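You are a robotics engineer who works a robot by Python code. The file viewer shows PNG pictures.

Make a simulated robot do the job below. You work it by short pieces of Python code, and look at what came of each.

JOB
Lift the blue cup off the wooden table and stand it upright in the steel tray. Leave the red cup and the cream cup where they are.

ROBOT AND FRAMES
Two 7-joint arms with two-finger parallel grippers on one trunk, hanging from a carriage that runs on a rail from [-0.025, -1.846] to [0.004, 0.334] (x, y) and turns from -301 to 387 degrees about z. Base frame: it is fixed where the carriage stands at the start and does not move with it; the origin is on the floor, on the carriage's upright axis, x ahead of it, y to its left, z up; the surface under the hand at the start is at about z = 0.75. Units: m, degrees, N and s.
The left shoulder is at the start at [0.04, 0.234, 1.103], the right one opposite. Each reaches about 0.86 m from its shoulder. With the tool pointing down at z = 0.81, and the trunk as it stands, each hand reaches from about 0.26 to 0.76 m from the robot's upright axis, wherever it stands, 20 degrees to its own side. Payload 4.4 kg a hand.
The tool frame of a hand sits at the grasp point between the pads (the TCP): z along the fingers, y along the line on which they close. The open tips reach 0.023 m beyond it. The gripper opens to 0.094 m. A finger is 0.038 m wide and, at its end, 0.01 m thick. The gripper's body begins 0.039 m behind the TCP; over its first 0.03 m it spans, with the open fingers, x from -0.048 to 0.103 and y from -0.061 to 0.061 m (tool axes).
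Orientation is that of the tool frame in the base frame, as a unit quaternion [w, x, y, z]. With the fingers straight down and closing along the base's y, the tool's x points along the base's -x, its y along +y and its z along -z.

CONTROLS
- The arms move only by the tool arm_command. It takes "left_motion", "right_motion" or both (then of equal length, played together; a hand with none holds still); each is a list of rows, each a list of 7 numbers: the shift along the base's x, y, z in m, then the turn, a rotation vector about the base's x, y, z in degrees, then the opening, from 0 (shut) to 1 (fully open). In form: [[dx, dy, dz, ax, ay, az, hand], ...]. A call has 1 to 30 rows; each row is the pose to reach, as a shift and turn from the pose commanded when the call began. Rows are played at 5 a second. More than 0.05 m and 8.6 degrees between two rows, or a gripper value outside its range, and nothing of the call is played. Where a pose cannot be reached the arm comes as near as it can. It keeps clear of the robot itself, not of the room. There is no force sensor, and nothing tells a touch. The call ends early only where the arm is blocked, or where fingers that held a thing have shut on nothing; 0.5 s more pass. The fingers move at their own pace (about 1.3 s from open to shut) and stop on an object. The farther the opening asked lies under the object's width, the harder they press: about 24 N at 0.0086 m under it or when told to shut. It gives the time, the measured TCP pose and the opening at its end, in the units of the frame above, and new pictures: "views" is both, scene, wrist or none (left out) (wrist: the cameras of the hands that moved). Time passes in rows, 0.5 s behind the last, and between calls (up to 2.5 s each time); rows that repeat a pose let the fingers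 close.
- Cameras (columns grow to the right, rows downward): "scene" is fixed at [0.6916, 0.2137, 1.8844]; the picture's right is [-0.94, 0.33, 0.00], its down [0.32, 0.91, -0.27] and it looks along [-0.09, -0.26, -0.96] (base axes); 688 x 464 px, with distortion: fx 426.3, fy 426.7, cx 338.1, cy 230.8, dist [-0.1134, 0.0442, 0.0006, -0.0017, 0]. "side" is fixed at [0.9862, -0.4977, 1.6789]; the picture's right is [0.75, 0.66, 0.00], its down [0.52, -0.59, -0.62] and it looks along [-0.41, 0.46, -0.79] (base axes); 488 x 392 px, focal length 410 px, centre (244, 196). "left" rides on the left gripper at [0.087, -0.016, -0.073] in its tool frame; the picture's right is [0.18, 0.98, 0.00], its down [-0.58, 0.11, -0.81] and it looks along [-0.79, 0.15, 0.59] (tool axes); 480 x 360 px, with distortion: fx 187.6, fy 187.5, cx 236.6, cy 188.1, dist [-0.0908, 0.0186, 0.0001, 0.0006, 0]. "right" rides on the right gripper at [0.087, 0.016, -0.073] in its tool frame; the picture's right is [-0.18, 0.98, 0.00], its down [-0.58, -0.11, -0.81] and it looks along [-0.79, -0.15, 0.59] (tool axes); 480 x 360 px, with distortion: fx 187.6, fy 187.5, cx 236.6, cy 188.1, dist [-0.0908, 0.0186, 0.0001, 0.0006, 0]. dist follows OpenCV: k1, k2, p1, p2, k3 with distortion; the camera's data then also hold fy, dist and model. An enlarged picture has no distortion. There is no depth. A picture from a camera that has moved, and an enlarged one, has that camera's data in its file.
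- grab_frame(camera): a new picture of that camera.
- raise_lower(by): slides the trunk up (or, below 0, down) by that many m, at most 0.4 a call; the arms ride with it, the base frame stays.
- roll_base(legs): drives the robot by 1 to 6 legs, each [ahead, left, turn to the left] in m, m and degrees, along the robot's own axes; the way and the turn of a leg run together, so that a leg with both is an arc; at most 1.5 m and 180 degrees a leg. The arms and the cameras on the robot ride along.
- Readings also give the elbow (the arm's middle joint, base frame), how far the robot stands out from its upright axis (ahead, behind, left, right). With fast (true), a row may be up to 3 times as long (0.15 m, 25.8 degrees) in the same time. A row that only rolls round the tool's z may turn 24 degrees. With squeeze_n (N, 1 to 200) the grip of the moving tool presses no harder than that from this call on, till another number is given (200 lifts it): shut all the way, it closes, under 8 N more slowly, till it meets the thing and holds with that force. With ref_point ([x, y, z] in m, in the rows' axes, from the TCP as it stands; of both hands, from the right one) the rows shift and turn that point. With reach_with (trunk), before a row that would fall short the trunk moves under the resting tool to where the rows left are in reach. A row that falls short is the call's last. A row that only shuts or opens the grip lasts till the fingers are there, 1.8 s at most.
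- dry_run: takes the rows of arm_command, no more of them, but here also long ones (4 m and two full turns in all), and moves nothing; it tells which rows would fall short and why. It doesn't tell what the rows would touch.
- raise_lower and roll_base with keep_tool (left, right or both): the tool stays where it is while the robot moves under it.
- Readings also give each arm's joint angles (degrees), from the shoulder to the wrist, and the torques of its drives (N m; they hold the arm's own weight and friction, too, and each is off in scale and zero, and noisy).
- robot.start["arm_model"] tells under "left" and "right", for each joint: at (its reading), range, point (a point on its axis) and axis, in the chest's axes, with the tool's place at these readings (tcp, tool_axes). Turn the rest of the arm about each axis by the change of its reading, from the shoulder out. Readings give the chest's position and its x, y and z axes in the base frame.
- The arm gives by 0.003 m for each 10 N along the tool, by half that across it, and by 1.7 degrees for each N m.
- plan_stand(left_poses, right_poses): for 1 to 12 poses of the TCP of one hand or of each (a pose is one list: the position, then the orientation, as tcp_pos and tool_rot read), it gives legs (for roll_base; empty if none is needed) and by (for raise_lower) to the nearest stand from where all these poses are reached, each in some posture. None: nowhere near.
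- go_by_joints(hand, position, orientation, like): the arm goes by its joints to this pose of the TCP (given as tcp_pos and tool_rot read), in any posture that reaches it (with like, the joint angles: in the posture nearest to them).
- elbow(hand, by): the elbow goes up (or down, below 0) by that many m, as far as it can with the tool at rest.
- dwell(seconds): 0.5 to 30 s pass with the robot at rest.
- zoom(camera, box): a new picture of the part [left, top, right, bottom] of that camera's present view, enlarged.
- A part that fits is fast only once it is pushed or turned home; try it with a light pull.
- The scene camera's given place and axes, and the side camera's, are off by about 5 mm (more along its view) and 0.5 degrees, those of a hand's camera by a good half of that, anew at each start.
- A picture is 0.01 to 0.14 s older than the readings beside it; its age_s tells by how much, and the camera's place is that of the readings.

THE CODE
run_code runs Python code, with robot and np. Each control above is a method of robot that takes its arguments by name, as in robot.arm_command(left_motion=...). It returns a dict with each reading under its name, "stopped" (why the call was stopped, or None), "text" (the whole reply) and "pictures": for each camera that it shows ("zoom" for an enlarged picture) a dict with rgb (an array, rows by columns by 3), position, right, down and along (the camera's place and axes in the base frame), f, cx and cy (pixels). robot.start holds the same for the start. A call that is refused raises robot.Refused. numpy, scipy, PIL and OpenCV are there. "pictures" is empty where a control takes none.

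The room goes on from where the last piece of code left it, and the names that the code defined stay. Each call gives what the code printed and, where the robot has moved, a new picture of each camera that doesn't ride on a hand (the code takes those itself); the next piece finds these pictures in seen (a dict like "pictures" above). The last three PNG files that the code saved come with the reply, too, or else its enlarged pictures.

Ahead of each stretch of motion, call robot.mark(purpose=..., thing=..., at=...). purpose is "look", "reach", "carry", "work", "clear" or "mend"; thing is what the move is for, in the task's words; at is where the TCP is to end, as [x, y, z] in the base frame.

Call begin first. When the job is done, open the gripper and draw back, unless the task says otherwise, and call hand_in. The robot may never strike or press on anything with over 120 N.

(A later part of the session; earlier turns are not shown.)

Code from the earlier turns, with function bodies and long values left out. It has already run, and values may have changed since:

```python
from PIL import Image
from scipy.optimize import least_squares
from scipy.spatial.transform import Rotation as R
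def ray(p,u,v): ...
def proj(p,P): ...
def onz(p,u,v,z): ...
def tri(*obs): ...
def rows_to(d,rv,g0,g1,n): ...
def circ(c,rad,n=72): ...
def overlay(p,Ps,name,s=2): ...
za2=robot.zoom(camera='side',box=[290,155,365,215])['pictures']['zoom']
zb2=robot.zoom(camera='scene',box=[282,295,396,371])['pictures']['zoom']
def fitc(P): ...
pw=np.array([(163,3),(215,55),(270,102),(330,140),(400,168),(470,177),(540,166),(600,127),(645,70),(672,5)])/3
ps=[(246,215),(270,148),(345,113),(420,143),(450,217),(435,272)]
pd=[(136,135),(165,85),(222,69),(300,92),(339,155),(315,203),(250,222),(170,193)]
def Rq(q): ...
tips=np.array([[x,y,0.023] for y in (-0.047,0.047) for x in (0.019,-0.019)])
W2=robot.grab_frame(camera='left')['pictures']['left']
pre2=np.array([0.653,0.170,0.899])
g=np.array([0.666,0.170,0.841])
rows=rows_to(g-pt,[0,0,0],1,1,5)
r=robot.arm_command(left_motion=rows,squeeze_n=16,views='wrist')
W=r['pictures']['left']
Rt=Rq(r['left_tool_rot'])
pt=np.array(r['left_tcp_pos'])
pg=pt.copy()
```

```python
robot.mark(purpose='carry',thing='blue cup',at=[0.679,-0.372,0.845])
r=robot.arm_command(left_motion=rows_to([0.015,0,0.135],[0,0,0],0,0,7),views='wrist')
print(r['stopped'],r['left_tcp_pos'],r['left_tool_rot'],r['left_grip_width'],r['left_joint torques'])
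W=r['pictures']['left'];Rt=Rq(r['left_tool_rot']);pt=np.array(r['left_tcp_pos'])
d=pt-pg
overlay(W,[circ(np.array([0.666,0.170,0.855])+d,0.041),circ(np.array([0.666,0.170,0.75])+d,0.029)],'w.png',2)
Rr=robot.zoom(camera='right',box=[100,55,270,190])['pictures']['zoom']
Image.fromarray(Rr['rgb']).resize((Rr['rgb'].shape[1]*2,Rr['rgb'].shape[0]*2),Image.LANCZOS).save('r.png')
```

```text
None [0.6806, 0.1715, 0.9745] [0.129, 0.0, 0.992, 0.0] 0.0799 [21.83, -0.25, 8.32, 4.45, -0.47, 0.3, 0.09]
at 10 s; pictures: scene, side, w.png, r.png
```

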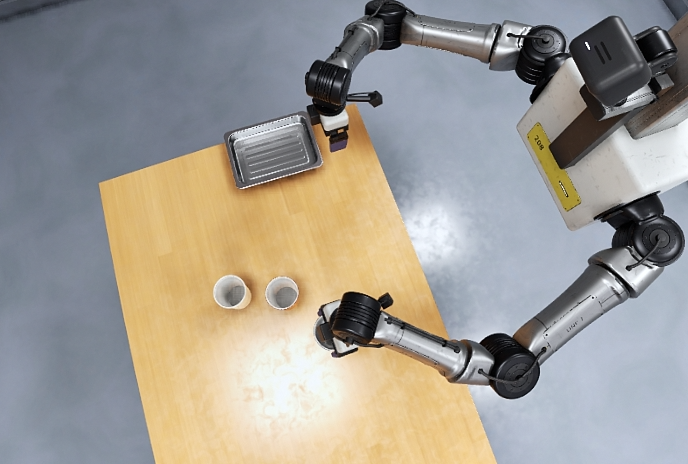

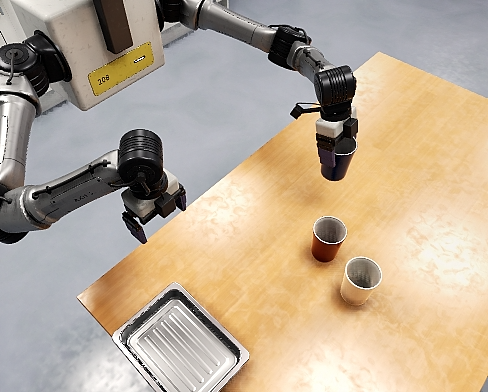

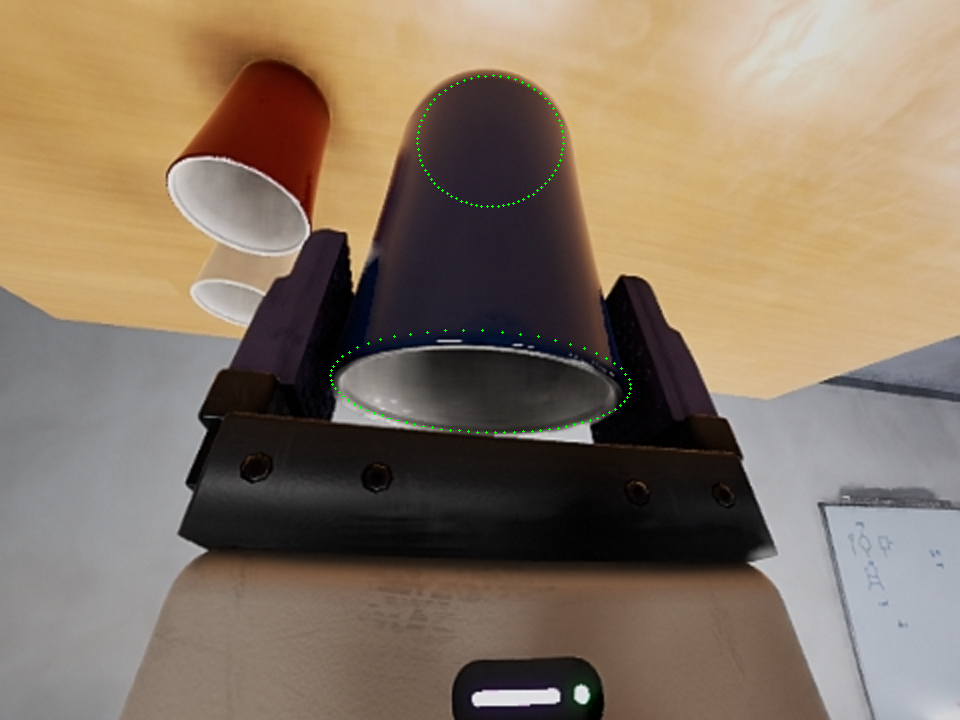

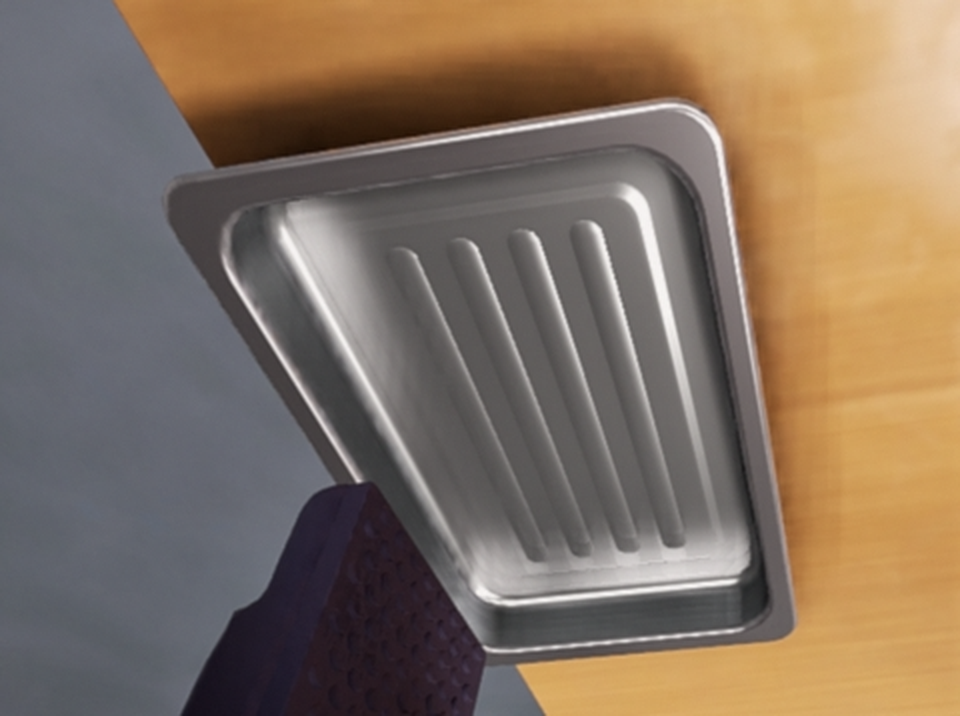

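```python
ends=[(402,253),(462,244),(523,235),(586,227),(537,555),(581,551),(627,547),(674,541)]
E=np.array([onz(Rr,u/2,v/2,0.753) for u,v in ends]);print(E.round(3),E.mean(0))
robot.mark(purpose='carry',thing='blue cup',at=[0.679,-0.370,0.845])
r=robot.roll_base(legs=[[-0.007,-0.54,0]])
print(r['text'])
W=robot.grab_frame(camera='left')['pictures']['left'];pt=np.array(r['left_tcp_pos'])
overlay(W,[circ([pt[0],pt[1],0.753],0.03),E],'w.png',3)
zs=robot.zoom(camera='side',box=[60,200,300,392])['pictures']['zoom']
Image.fromarray(zs['rgb']).resize((976,784),Image.LANCZOS).save('s.png')
```

```text
[[ 0.599 -0.413  0.753]
 [ 0.6   -0.389  0.753]
 [ 0.602 -0.365  0.753]
 [ 0.603 -0.342  0.753]
 [ 0.757 -0.422  0.753]
 [ 0.759 -0.399  0.753]
 [ 0.76  -0.375  0.753]
 [ 0.761 -0.35   0.753]] [ 0.68014254 -0.38185223  0.753     ]
t: 12.9
left_tcp_pos: [0.673, -0.386, 0.9741]
left_tool_rot: [0.13, -0.002, 0.991, 0.0]
left_grip_width: 0.0799
left_joint angles: [75.3, 22.5, -57.1, 71.9, 57.4, -99.0, 38.8]
left_joint torques: [21.49, 1.25, 8.31, 3.75, -0.5, 0.27, 0.09]
left_elbow: [0.3818, -0.1998, 1.0298]
right_tcp_pos: [0.5329, -0.8219, 1.0199]
right_tool_rot: [0.0, -0.001, 1.0, -0.001]
right_grip_width: 0.0941
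right_joint angles: [75.4, 43.4, -55.7, 98.5, 82.3, -115.1, 50.1]
right_joint torques: [21.83, 2.1, 8.24, 2.03, 0.14, 0.11, 0.04]
right_elbow: [0.3199, -1.0274, 1.0484]
trunk travel left (down, up): [-0.24, 0.53]
robot x, y, heading: [-0.0064, -0.5591, 0.1]
stands out: [0.716, 0.094, 0.436, 0.558]
chest position: [-0.0072, -0.5578, 1.103]
chest axes: [[1.0, 0.0028, -0.0003], [-0.0028, 1.0, -0.0014], [0.0003, 0.0014, 1.0]]
at 13 s; pictures: scene, side, w.png, s.png
```

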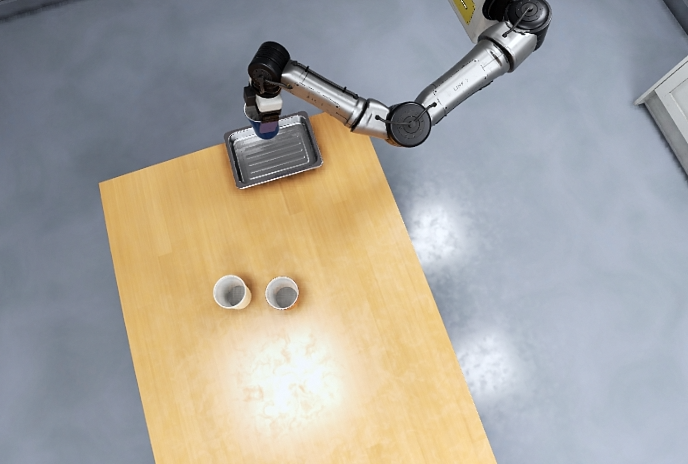

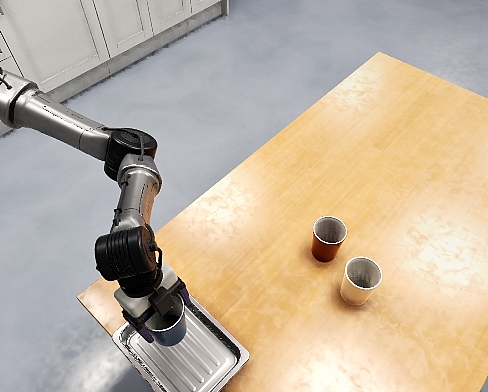

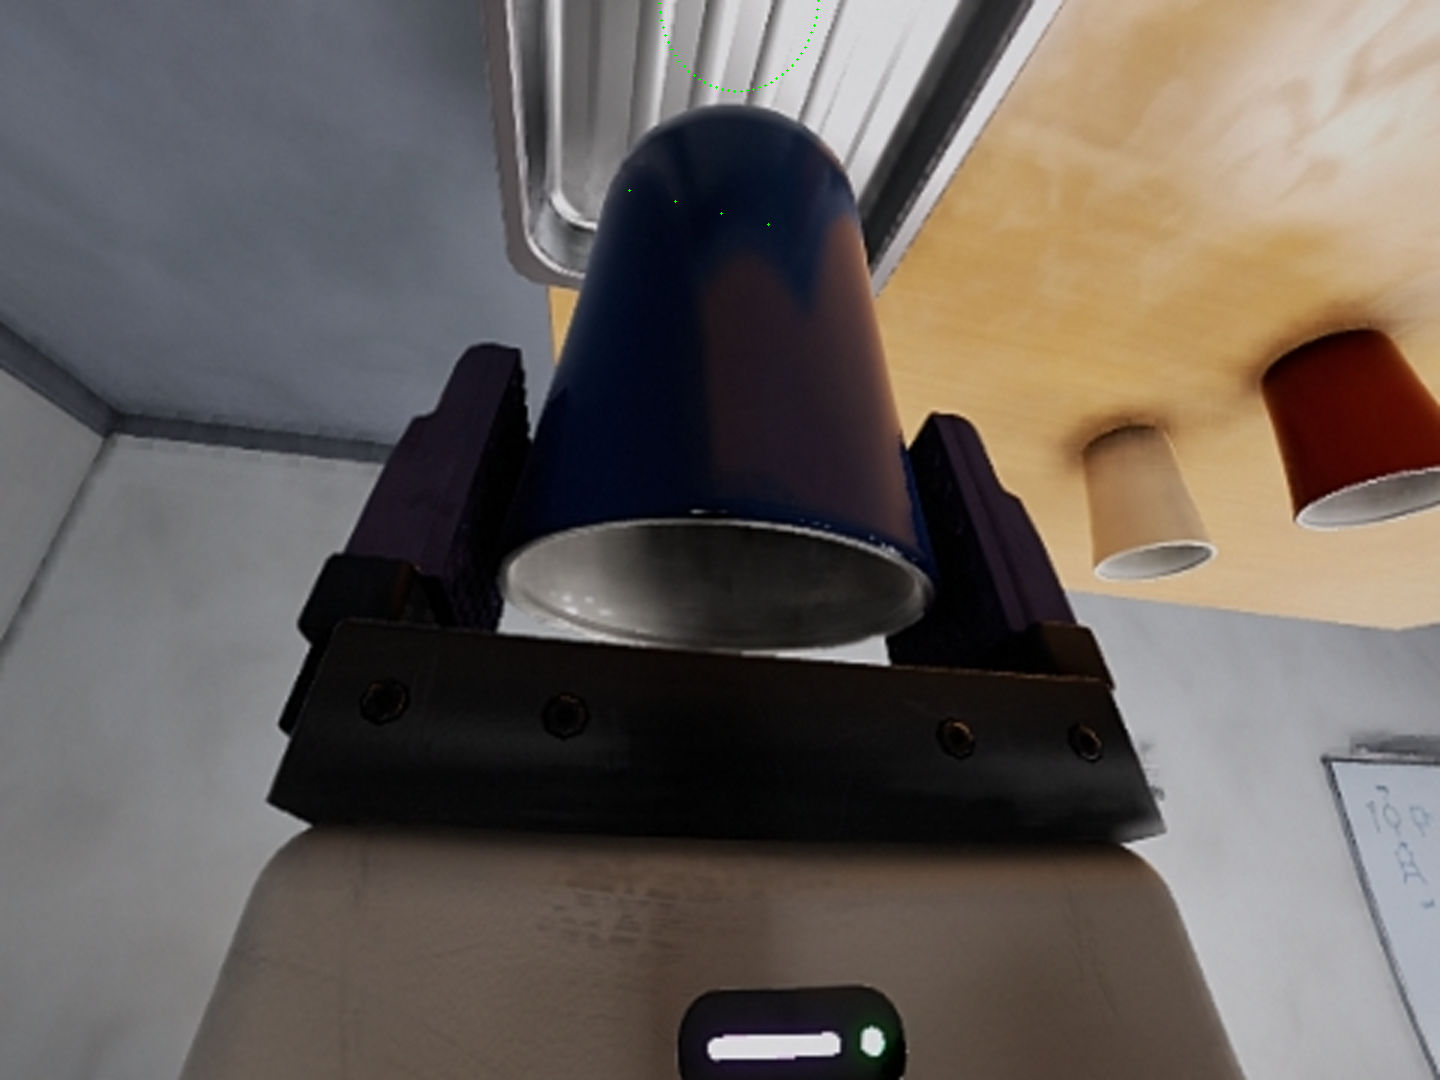

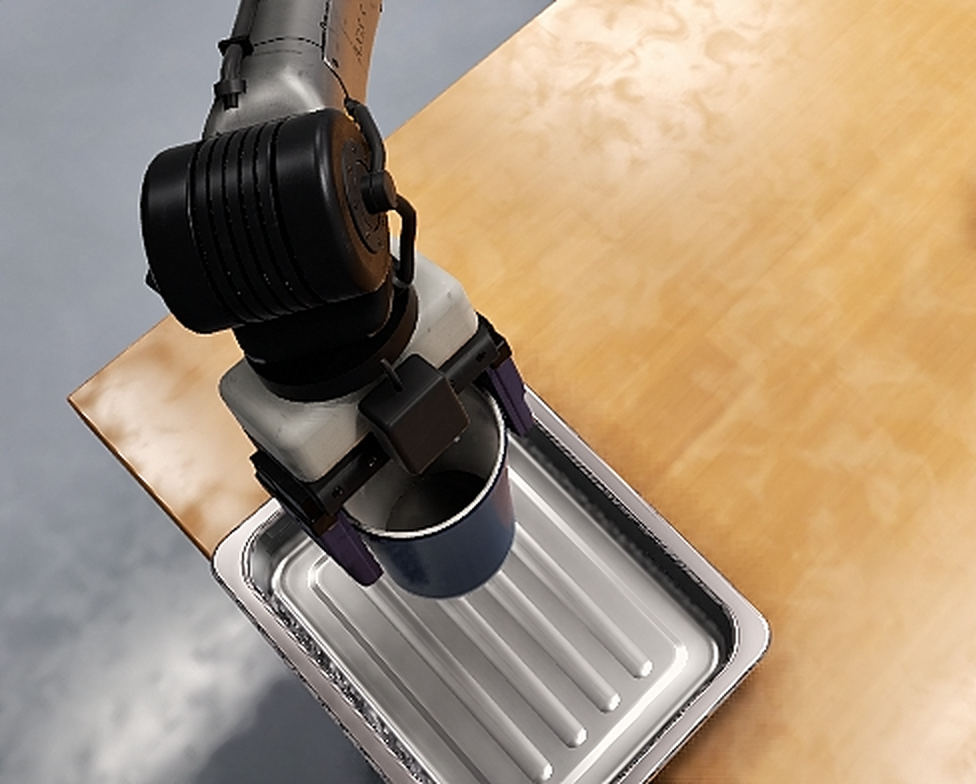

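```python
robot.mark(purpose='carry',thing='blue cup',at=[0.679,-0.378,0.843])
Wb=W
s=np.arange(1,11)/10;s=10*s**3-15*s**4+6*s**5
D=np.array([0.679-pt[0],-0.378-pt[1],-0.1335])
r=robot.arm_command(left_motion=[[*map(float,D*t),0,0,0,0] for t in s],views='wrist')
print(r['stopped'],r['left_tcp_pos'],r['left_tool_rot'],r['left_grip_width'],r['left_joint torques'])
W=r['pictures']['left'];pt=np.array(r['left_tcp_pos'])
overlay(W,[],'w.png',3)
zs=robot.zoom(camera='side',box=[100,260,265,392])['pictures']['zoom']
Image.fromarray(zs['rgb']).resize((976,784),Image.LANCZOS).save('s.png')
```

```text
None [0.6816, -0.3746, 0.8456] [0.131, -0.002, 0.991, 0.0] 0.0799 [17.47, -0.72, 5.81, 3.74, -0.36, 0.34, 0.05]
at 15 s; pictures: scene, side, w.png, s.png
```

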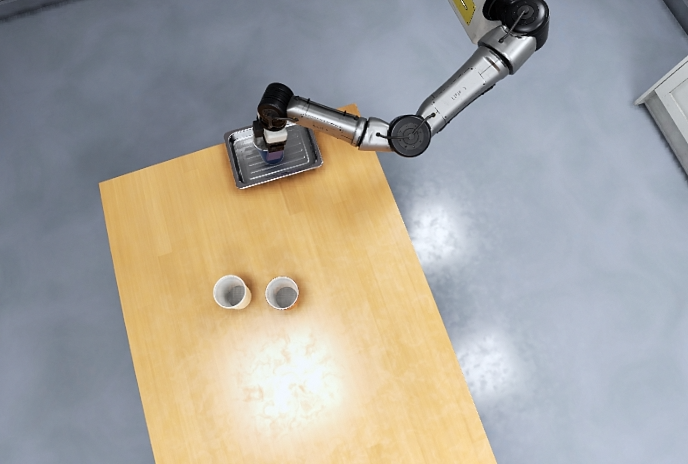

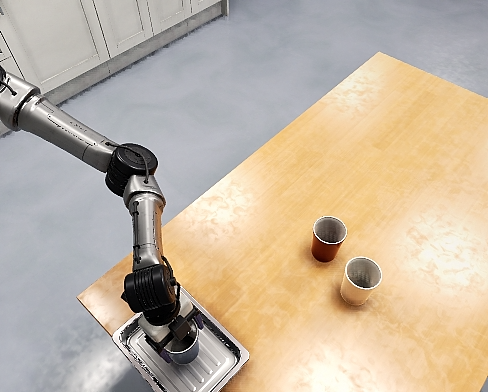

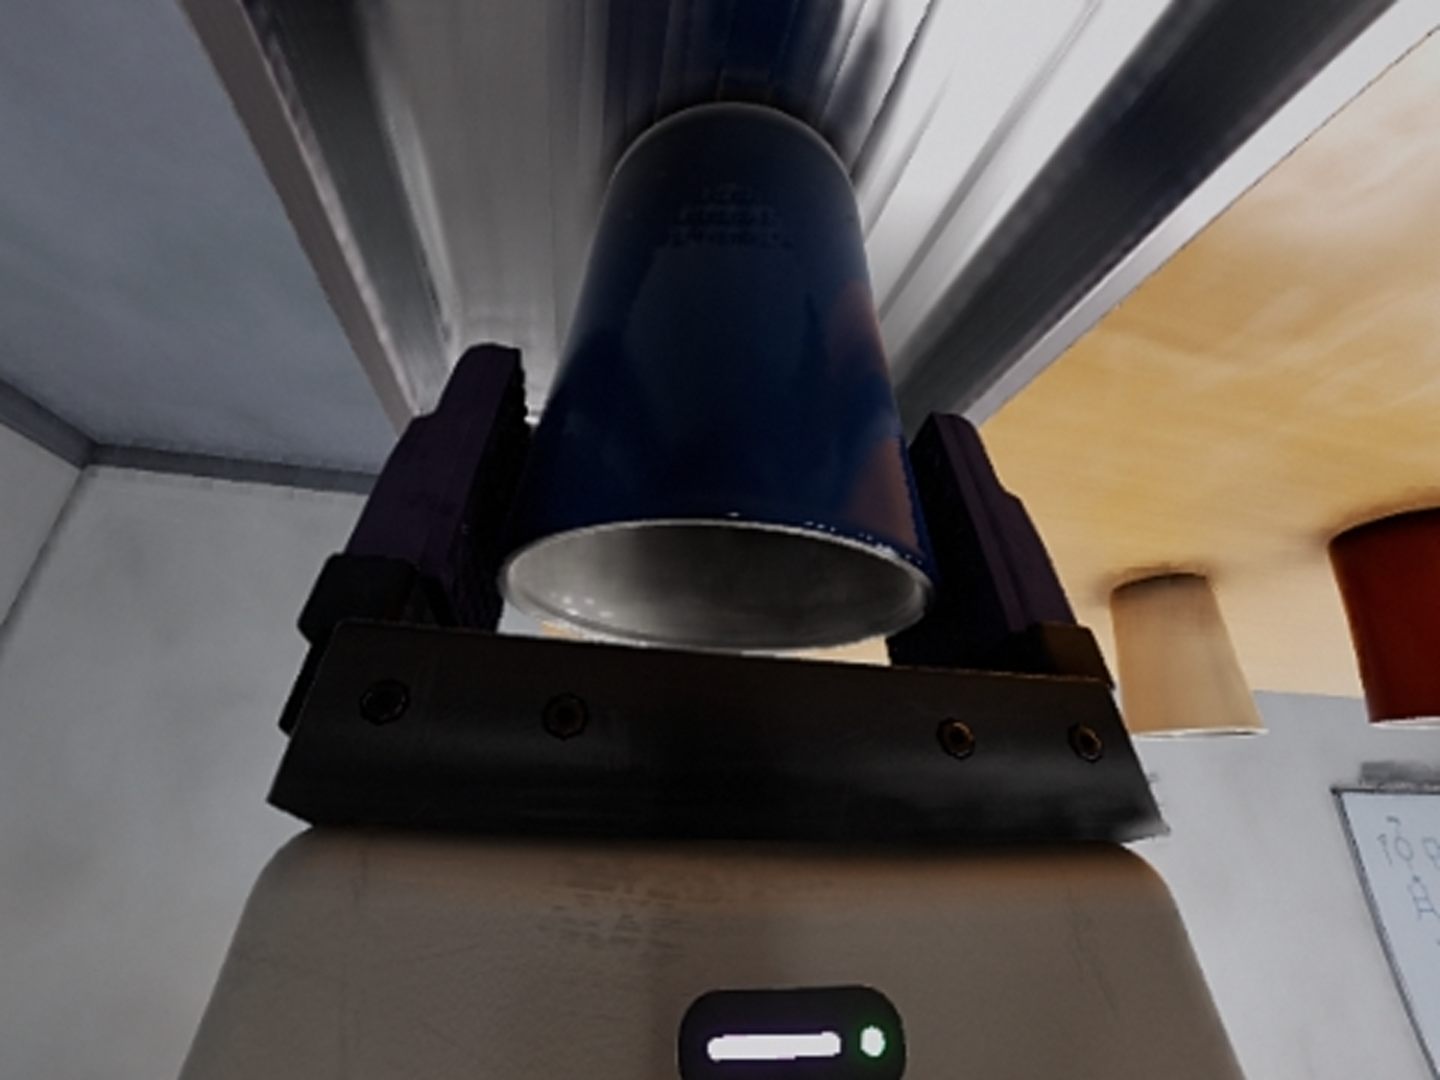

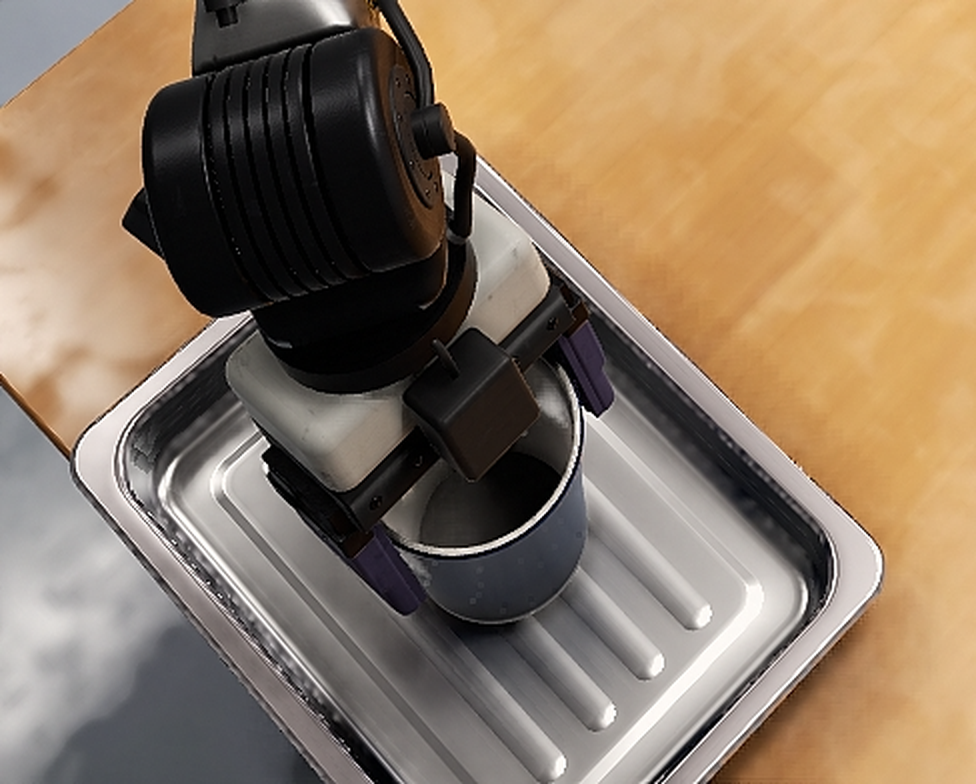

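```python
D=np.array([-0.045,0,0.15])
robot.mark(purpose='clear',thing='blue cup',at=(pt+D).tolist())
r=robot.arm_command(left_motion=[[0,0,0,0,0,0,1]]+rows_to(D,[0,0,0],1,1,8),views='wrist')
print(r['stopped'],r['left_tcp_pos'],r['left_grip_width'])
W=r['pictures']['left']
overlay(W,[circ([0.681,-0.375,0.860],0.0405)],'w.png',2)
zs=robot.zoom(camera='side',box=[100,200,400,392])['pictures']['zoom']
Image.fromarray(zs['rgb']).resize((976,784),Image.LANCZOS).save('s.png')
zt=robot.zoom(camera='scene',box=[190,95,350,325])['pictures']['zoom']
Image.fromarray(zt['rgb']).save('t.png')
```

```text
None [0.636, -0.3768, 0.9901] 0.0941
at 18 s; pictures: scene, side, w.png, s.png, t.png
```

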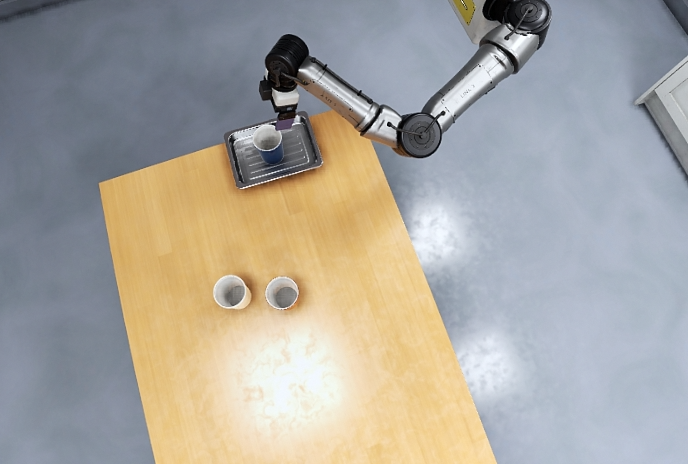

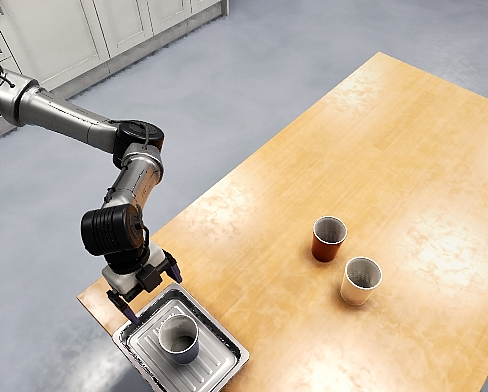

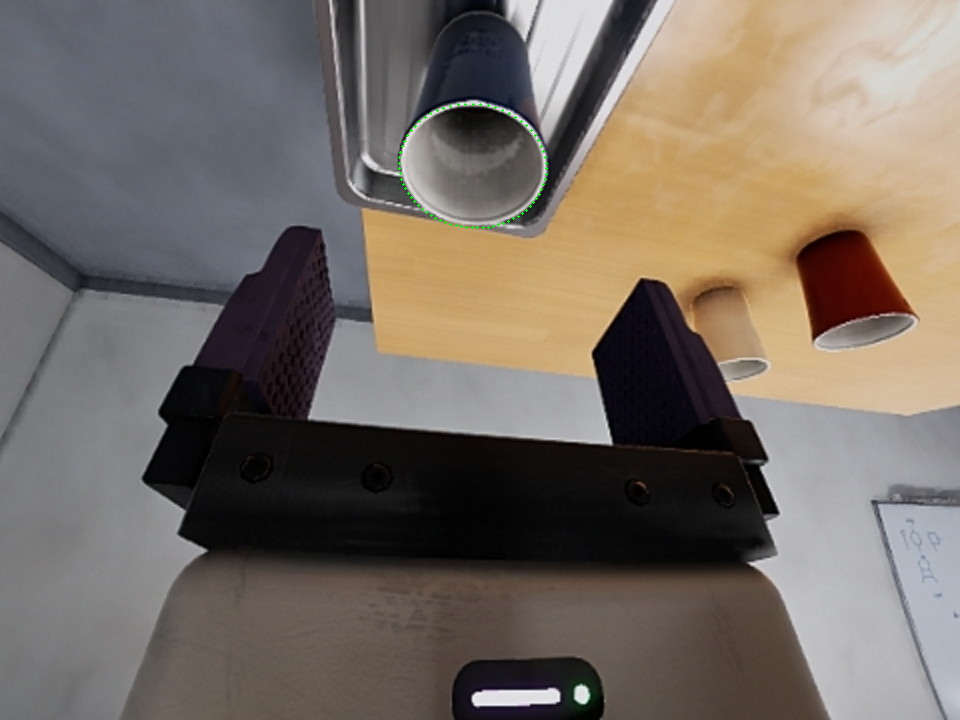

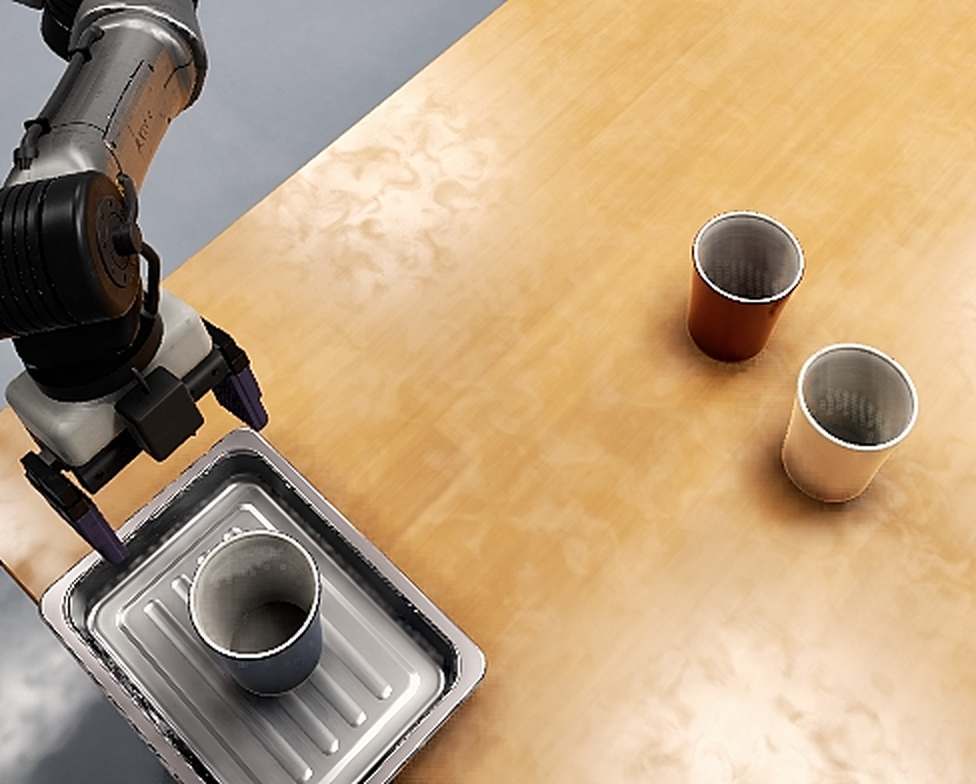

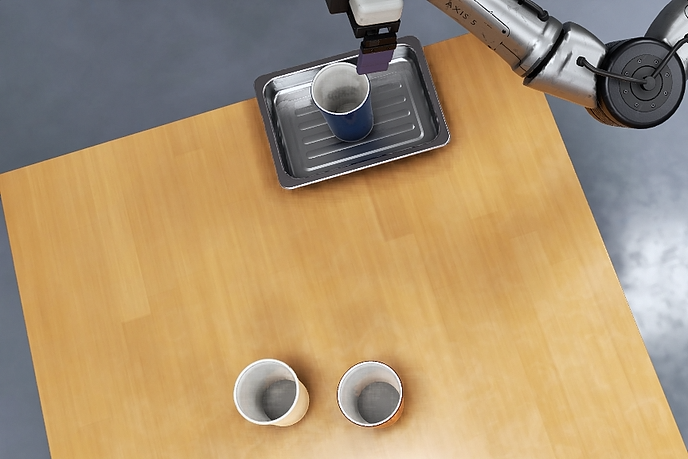

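Request:
hand_in()

```text
Handed in.
```

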